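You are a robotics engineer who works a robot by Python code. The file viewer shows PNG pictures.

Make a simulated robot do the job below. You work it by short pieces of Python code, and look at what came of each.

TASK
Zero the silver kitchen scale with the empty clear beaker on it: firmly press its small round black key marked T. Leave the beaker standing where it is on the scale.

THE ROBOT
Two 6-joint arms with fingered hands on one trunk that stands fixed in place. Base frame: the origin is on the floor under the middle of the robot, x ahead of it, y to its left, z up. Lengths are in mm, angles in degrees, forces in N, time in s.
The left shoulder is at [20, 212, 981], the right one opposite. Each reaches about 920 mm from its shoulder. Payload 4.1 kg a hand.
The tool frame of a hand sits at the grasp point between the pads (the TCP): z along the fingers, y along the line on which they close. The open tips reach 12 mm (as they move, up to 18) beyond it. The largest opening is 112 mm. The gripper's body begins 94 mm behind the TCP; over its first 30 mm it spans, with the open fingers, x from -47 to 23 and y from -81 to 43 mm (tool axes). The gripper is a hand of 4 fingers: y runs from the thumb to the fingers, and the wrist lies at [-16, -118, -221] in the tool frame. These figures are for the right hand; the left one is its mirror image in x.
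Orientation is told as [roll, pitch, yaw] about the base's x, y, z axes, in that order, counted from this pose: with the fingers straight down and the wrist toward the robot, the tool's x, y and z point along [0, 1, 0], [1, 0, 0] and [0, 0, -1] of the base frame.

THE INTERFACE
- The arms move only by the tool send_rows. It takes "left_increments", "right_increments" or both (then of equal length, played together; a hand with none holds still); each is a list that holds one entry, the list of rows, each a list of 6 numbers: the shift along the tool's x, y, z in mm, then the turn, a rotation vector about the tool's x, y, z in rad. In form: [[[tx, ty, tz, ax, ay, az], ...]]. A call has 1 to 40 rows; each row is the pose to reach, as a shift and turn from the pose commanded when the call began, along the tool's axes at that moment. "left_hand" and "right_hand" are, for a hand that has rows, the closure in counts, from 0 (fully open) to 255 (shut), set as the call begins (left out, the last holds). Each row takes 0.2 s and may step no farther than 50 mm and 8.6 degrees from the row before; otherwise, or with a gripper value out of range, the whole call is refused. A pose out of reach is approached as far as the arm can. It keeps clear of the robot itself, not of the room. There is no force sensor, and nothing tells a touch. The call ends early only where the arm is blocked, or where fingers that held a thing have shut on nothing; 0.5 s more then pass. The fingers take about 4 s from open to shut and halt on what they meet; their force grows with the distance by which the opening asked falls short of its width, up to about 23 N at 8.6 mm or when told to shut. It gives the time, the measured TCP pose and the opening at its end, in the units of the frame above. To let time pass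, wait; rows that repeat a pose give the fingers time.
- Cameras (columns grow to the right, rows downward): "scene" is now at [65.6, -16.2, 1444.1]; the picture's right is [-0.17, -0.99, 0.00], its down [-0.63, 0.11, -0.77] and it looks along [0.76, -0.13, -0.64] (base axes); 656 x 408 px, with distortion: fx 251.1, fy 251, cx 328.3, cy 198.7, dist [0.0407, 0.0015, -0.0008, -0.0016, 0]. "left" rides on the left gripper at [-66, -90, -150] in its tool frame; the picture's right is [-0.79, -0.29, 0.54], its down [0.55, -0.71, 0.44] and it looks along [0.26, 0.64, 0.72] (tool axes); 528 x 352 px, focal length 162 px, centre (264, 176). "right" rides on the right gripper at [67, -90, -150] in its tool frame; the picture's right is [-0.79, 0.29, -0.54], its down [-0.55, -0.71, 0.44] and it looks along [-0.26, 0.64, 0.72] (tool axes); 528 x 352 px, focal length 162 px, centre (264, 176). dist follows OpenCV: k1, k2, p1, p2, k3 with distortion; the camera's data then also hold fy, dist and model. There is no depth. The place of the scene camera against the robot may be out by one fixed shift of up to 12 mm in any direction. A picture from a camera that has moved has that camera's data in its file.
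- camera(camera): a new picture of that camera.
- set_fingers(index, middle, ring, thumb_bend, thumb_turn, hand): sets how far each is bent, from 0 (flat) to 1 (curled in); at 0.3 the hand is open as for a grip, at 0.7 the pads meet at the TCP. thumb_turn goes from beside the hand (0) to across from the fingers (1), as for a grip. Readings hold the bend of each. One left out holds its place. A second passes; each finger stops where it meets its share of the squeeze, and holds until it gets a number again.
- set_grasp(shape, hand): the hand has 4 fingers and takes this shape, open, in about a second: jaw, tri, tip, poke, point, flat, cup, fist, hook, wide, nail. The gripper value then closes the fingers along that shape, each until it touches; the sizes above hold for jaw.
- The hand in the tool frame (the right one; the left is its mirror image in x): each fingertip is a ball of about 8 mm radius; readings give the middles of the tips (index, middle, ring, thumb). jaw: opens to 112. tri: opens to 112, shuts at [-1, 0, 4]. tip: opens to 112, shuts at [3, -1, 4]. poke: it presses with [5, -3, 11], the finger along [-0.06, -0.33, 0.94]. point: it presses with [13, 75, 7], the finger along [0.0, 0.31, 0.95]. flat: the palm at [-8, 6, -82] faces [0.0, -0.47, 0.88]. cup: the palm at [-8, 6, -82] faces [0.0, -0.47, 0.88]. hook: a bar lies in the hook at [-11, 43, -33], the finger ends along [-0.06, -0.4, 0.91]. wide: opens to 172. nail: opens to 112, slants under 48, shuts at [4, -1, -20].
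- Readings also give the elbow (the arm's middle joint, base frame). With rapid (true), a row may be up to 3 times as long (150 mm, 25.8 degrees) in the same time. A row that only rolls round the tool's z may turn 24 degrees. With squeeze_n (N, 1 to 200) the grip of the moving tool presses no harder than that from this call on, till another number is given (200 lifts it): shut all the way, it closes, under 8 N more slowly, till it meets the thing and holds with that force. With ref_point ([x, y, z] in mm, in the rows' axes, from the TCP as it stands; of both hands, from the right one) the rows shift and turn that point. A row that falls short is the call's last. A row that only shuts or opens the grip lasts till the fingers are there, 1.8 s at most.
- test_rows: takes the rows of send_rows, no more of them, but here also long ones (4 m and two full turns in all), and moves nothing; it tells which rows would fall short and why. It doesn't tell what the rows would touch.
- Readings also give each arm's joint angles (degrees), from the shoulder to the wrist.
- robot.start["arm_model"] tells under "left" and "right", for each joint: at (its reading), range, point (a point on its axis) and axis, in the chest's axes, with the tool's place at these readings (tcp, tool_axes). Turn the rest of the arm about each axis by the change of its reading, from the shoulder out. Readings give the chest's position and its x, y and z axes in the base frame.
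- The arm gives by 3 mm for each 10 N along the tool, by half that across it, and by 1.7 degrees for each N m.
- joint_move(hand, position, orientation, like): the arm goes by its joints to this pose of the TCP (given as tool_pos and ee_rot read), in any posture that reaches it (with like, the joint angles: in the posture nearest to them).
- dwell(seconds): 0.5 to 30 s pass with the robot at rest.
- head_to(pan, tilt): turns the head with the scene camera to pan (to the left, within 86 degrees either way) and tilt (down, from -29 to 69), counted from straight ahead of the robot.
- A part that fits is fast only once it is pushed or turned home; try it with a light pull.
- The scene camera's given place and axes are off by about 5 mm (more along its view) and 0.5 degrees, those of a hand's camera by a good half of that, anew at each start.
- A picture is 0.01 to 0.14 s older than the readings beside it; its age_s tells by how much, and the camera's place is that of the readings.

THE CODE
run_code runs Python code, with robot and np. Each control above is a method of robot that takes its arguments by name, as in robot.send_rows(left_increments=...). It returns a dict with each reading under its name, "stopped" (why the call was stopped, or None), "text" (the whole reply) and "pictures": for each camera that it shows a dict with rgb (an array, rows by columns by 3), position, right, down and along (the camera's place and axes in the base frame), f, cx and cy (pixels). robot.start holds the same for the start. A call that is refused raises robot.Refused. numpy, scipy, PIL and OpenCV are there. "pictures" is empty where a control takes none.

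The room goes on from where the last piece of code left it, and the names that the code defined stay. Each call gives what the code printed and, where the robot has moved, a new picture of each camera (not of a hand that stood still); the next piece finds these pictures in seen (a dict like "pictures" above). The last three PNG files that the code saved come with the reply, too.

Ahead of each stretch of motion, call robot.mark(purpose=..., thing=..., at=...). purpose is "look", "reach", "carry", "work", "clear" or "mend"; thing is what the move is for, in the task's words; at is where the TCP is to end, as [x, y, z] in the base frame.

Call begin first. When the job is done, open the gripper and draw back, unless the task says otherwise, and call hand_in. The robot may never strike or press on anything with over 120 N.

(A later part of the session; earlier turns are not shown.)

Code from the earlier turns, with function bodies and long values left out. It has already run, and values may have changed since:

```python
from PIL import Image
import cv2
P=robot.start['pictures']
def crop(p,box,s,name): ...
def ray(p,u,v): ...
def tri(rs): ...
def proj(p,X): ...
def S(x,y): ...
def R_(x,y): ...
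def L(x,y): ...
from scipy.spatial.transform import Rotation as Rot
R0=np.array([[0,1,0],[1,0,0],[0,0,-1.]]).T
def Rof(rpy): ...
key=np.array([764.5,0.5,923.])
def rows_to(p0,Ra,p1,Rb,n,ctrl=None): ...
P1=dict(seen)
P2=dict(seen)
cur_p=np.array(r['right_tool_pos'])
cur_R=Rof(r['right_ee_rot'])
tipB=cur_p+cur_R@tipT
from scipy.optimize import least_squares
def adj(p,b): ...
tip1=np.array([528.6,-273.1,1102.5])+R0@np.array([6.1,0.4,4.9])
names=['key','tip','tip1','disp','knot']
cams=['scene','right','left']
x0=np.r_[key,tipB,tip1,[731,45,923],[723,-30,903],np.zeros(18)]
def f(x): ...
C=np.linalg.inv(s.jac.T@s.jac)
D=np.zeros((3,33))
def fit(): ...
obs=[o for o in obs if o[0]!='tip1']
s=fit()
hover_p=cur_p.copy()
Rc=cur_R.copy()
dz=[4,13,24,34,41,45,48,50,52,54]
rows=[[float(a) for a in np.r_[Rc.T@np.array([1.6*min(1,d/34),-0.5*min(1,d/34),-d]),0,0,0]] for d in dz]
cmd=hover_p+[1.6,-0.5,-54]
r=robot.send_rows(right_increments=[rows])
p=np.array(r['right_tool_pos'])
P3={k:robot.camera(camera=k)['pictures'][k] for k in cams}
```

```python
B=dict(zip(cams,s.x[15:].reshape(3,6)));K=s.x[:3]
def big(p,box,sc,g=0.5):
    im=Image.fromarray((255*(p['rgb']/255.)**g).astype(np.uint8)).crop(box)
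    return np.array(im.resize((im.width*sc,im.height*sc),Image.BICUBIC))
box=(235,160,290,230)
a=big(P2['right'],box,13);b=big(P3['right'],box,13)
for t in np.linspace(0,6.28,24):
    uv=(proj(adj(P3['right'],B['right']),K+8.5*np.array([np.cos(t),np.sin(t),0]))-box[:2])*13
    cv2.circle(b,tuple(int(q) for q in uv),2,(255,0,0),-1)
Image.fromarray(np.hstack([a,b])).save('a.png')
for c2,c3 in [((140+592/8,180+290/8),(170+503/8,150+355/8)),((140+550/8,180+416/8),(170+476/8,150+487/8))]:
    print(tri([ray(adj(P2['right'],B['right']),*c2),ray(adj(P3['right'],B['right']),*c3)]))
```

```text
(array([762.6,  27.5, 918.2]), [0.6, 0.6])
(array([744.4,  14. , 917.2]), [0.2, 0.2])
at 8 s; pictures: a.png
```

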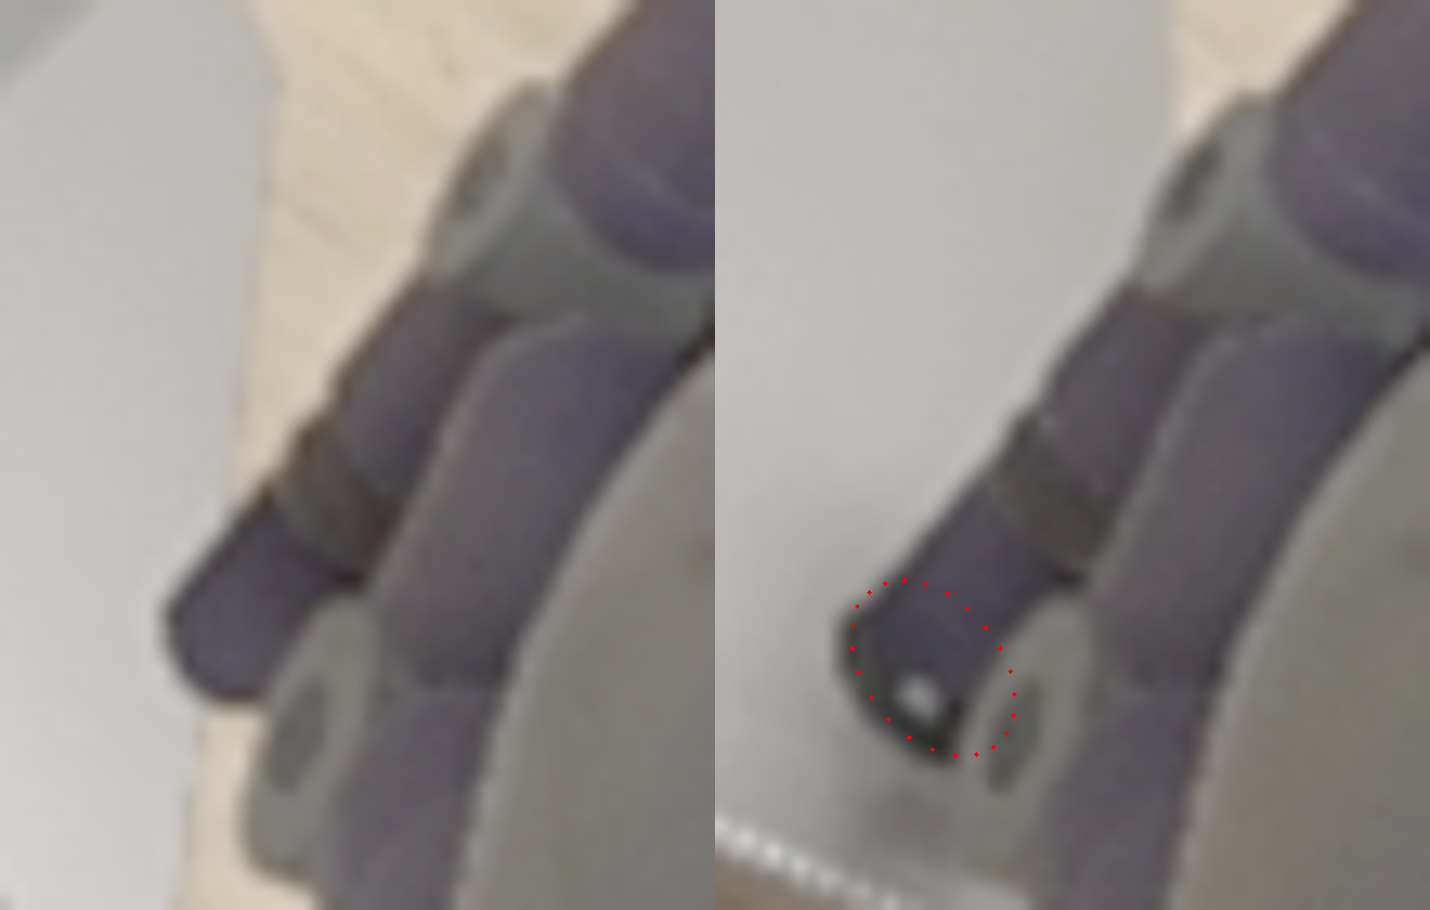

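```python
def tr(ds): return [[float(a) for a in np.r_[Rc.T@np.array(d,float),0,0,0]] for d in ds]
cmd=cmd+[-0.6,-0.8,-3.5]
robot.mark(purpose="work",thing="T key of the kitchen scale",at=[float(a) for a in cmd])
r=robot.send_rows(right_increments=[tr([[-0.3,-0.4,-1.8],[-0.6,-0.8,-3.5]])])
def rep():
    print(cmd,r['stopped']);print('\n'.join(l for l in r['text'].split('\n') if l.startswith('right')))
    p=np.array(r['right_tool_pos']);print('tip',p+Rof(r['right_ee_rot'])@np.array(r['right_fingertips'][0]))
rep()
P4={k:robot.camera(camera=k)['pictures'][k] for k in cams}
crop(P4['right'],(170,150,290,250),8,'a.png')
crop(P4['left'],(300,70,360,130),16,'c.png')
```

```text
[767.4  -6.6 922.9] None
right_tool_pos: [767.6, -4.5, 929.2]
right_ee_rot: [0.0, -17.5, 27.7]
right_gripper_width: 0.0
right_shape: poke
right_bend: [0.71, 0.91, 0.93, 1.0, 1.0]
right_fingertips: [[6.4, 2.8, 4.2], [-10.7, -15.1, -34.6], [-27.5, -21.5, -45.3], [7.3, -4.1, -45.0]]
right_joint angles: [-19.1, 58.9, 0.0, 59.3, -19.1, 15.4, -1.1]
right_elbow: [342.2, -164.2, 1171.7]
right joints allow a turn about the tool's z of: [0.0, 0.0]
tip [768.1   3.  926. ]
at 8 s; pictures: scene, a.png, c.png
```

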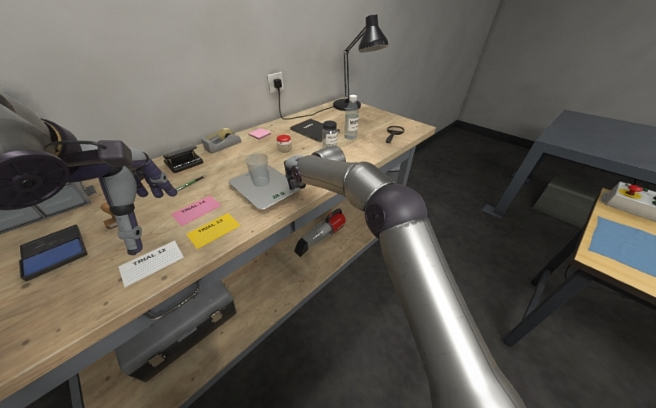

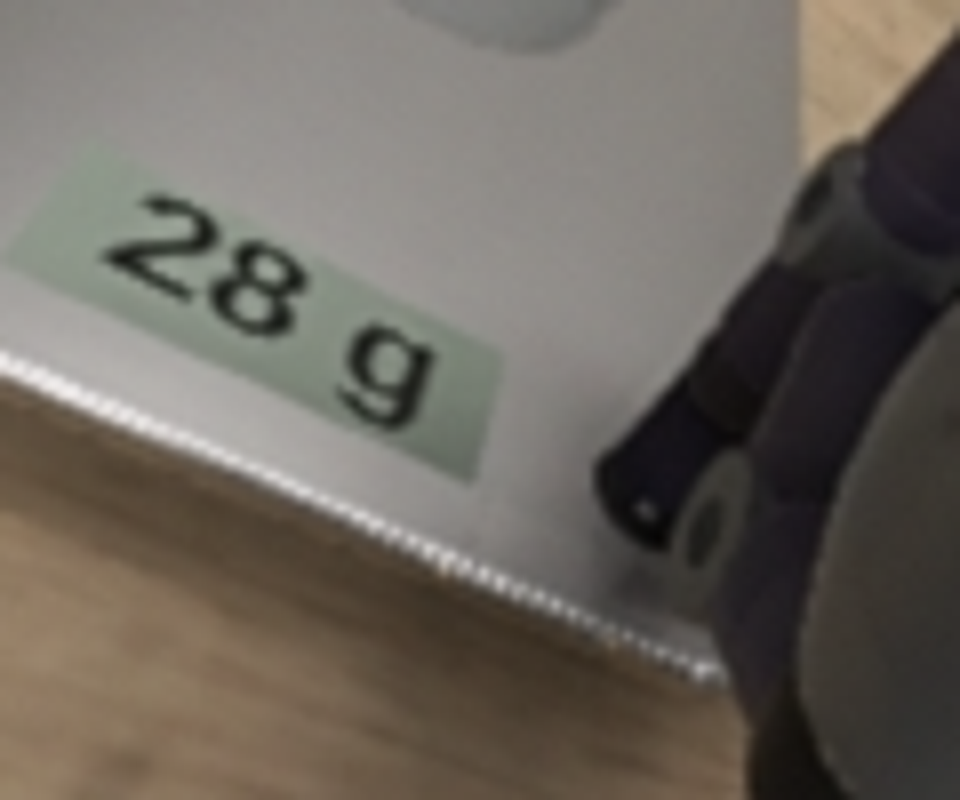

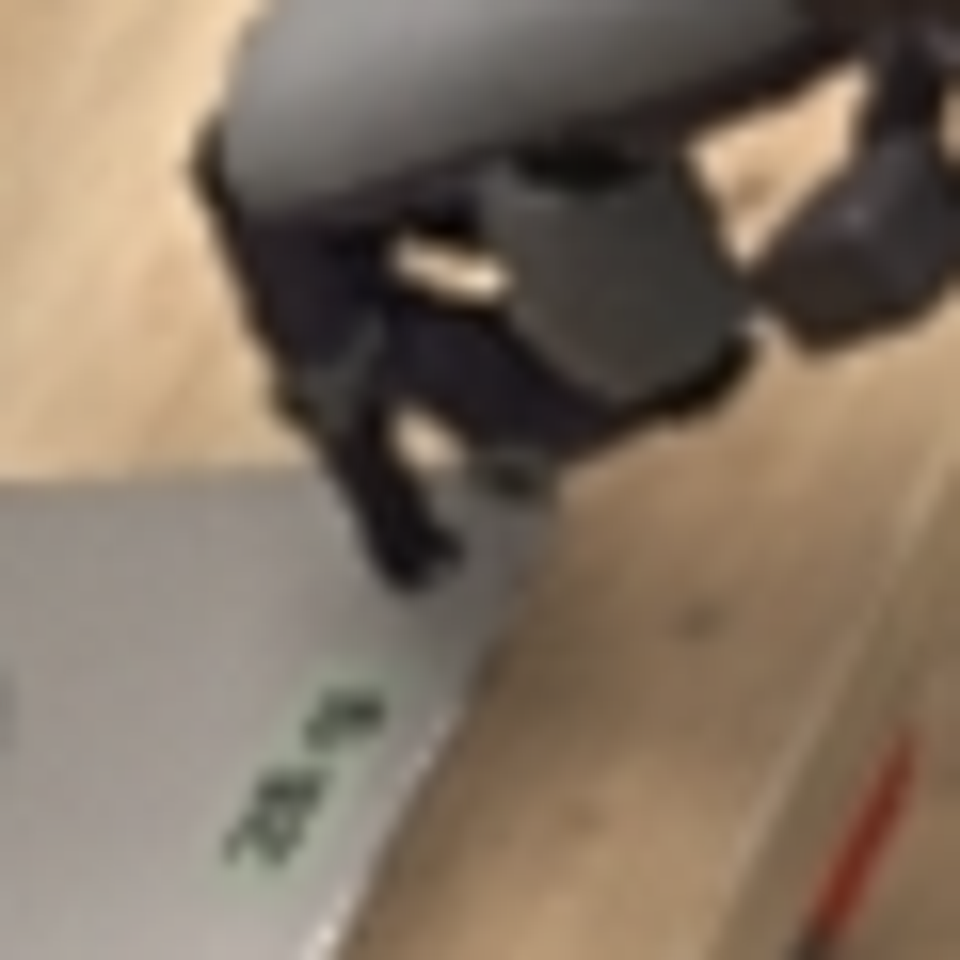

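```python
cmd=cmd+[0,0,50]
robot.mark(purpose="clear",thing="T key of the kitchen scale",at=[float(a) for a in cmd])
r=robot.send_rows(right_increments=[tr([[0,0,d] for d in (5,15,30,43,50)])])
rep()
P5={k:robot.camera(camera=k)['pictures'][k] for k in cams}
crop(P5['right'],(90,80,290,270),5,'a.png')
```

```text
[767.4  -6.6 972.9] None
right_tool_pos: [767.7, -5.5, 974.3]
right_ee_rot: [0.1, -17.1, 27.8]
right_gripper_width: 0.0
right_shape: poke
right_bend: [0.71, 0.91, 0.93, 1.0, 1.0]
right_fingertips: [[6.2, 0.1, 3.0], [-10.7, -15.1, -34.6], [-27.5, -21.5, -45.3], [7.3, -4.1, -45.0]]
right_joint angles: [-20.6, 57.8, 0.0, 51.9, -15.1, 24.4, -4.8]
right_elbow: [332.4, -160.1, 1174.0]
right joints allow a turn about the tool's z of: [0.0, 0.0]
tip [765.7   0.4 971.5]
at 10 s; pictures: scene, right, a.png
```

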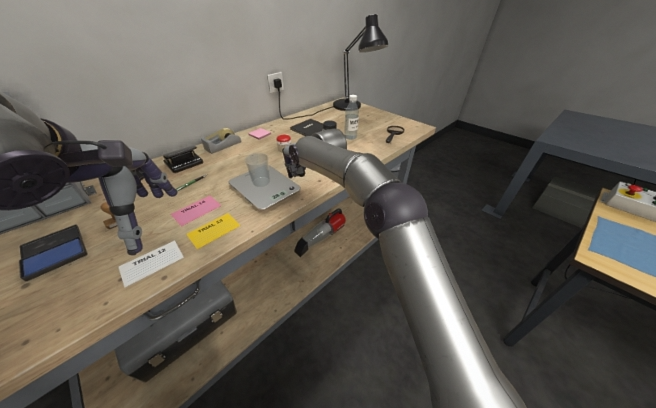

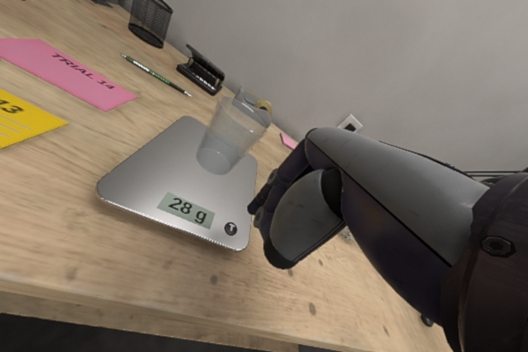

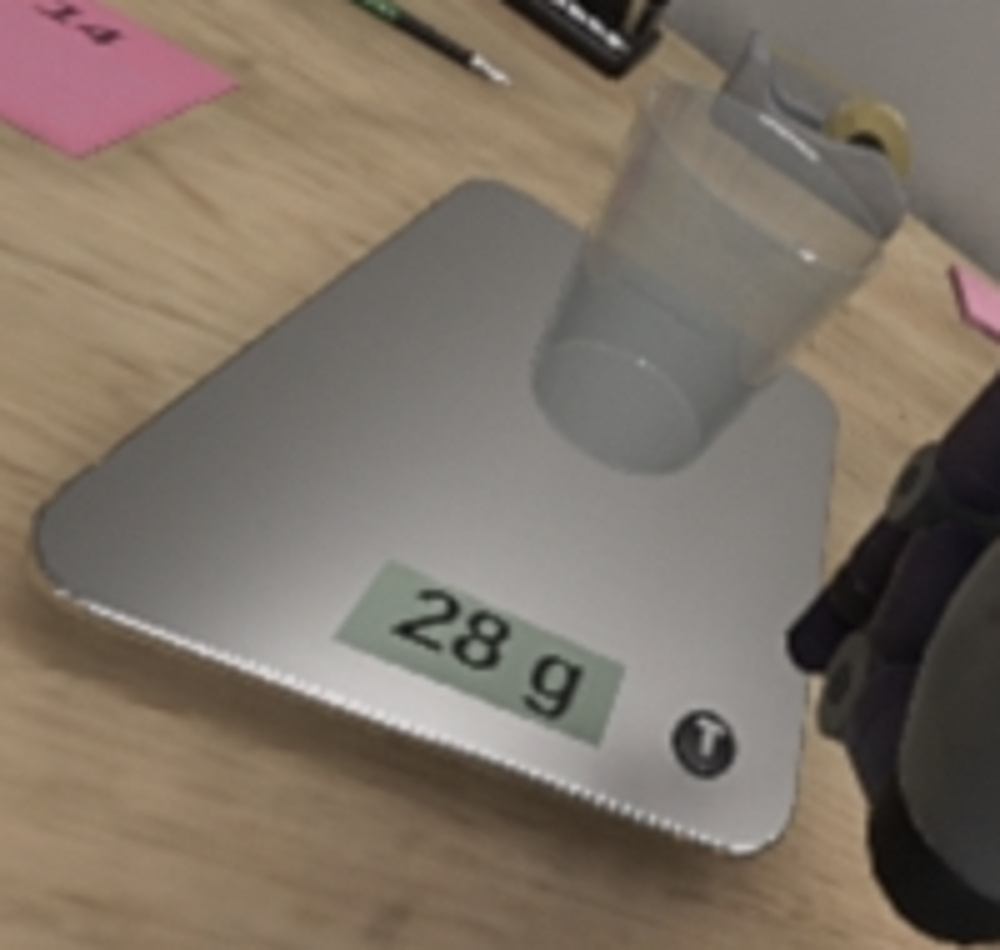

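```python
r=robot.dwell(seconds=2)
P6={k:robot.camera(camera=k)['pictures'][k] for k in cams}
crop(P6['right'],(90,80,290,270),5,'a.png')
crop(P6['right'],(215,212,247,244),28,'b.png')
rep()
```

```text
[767.4  -6.6 972.9] None
right_tool_pos: [767.9, -5.6, 974.1]
right_ee_rot: [0.0, -17.1, 27.8]
right_gripper_width: 0.0
right_shape: poke
right_bend: [0.71, 0.91, 0.93, 1.0, 1.0]
right_fingertips: [[6.2, 0.1, 3.0], [-10.7, -15.1, -34.6], [-27.5, -21.5, -45.3], [7.3, -4.1, -45.0]]
right_joint angles: [-20.5, 57.8, 0.0, 51.9, -15.2, 24.4, -4.8]
right_elbow: [332.4, -160.1, 1174.0]
tip [765.9   0.3 971.3]
at 12 s; pictures: scene, a.png, b.png
```

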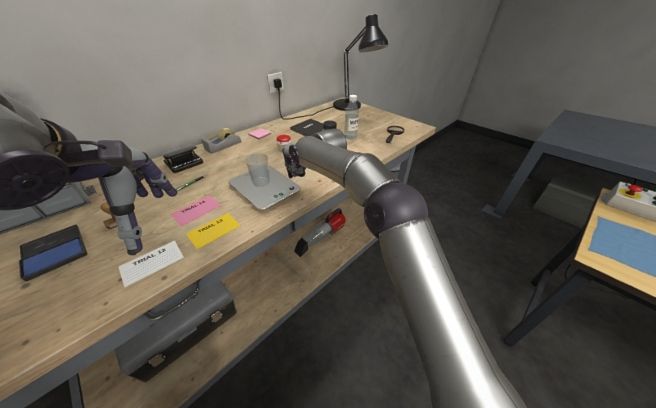

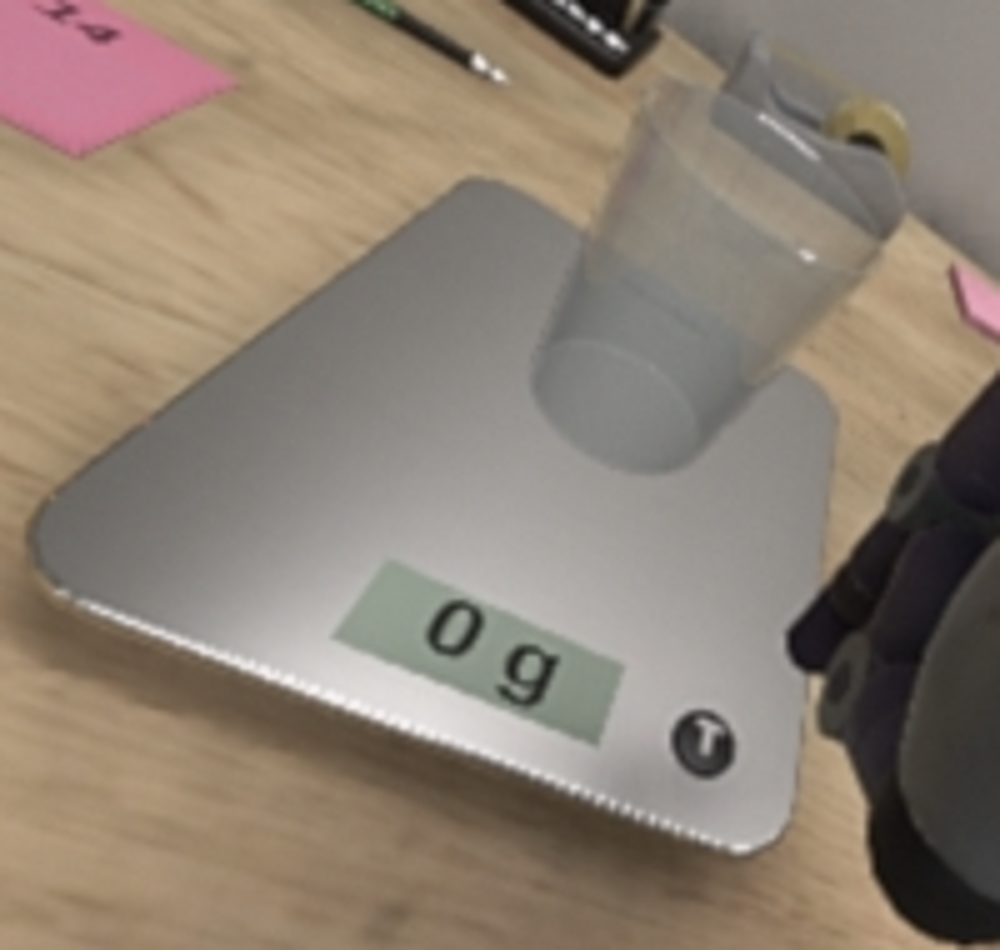

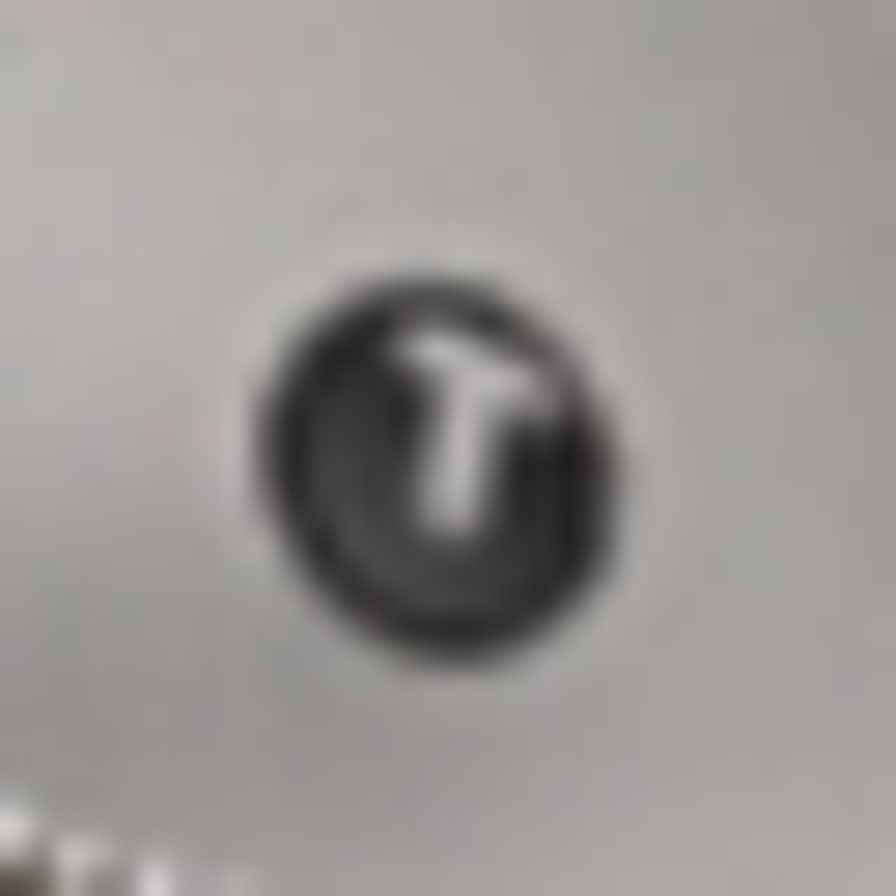

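```python
end=np.array([660.,-110.,1065.])
rows=rows_to(cmd,Rc,end,Rof([0,-10,18]),9,ctrl=np.array([745.,-25.,1045.]))
t=robot.test_rows(right_increments=[rows])['text'];print(t)
if t.startswith('every row'):
    robot.mark(purpose="clear",thing="kitchen scale",at=[float(a) for a in end])
    r=robot.send_rows(right_increments=[rows],right_hand=0)
    if r['right_gripper_width']<50: r=robot.set_grasp(shape='jaw',hand='right')
    cmd=end;rep()
P7={k:robot.camera(camera=k)['pictures'][k] for k in cams}
Image.fromarray(np.hstack([big(Q['left'],(255,75,355,155),7,1) for Q in (P,P7)])).save('a.png')
```

```text
every row is in reach
right fingertips at the last pose, as now bent (base frame): [[659.0, -104.0, 1062.0], [643.0, -127.0, 1097.0], [641.0, -144.0, 1106.0], [647.0, -107.0, 1109.0]]
[ 660. -110. 1065.] None
right_tool_pos: [660.6, -109.8, 1066.6]
right_ee_rot: [0.2, -10.1, 18.1]
right_gripper_width: 105.0
right_shape: jaw
right_bend: [0.32, 0.33, 0.34, 0.32, 1.0]
right_fingertips: [[11.6, 59.4, 4.7], [-11.5, 59.5, 5.1], [-32.8, 59.1, 1.3], [0.0, -60.2, 2.9]]
right_joint angles: [-20.8, 31.6, 0.0, 81.4, -32.7, 29.1, 18.0]
right_elbow: [229.8, -238.4, 1290.0]
tip [ 713.4  -80.3 1072.4]
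at 15 s; pictures: scene, right, a.png
```

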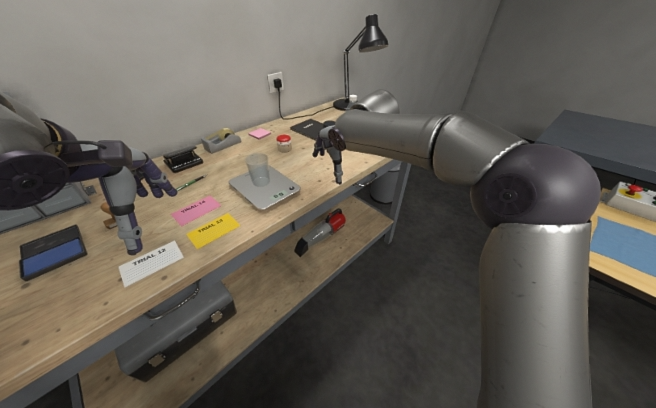

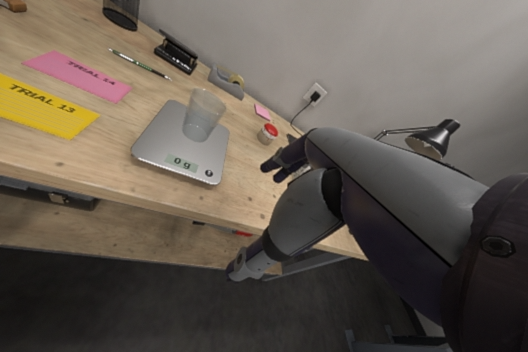

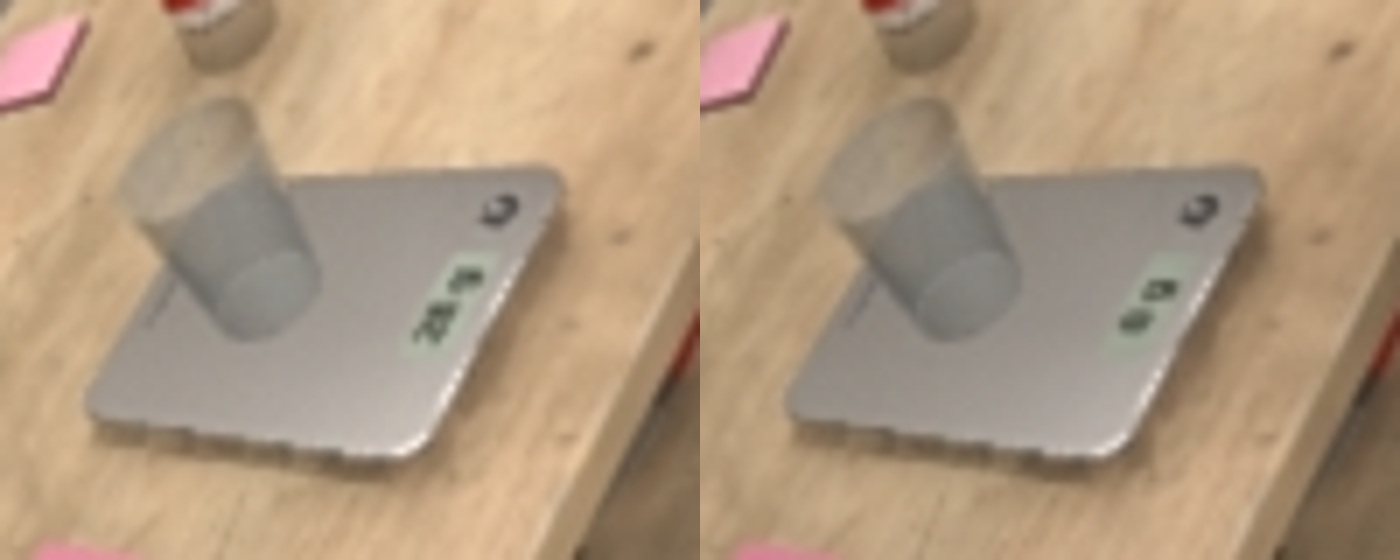

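Request:
hand_in()

```text
Handed in.
```

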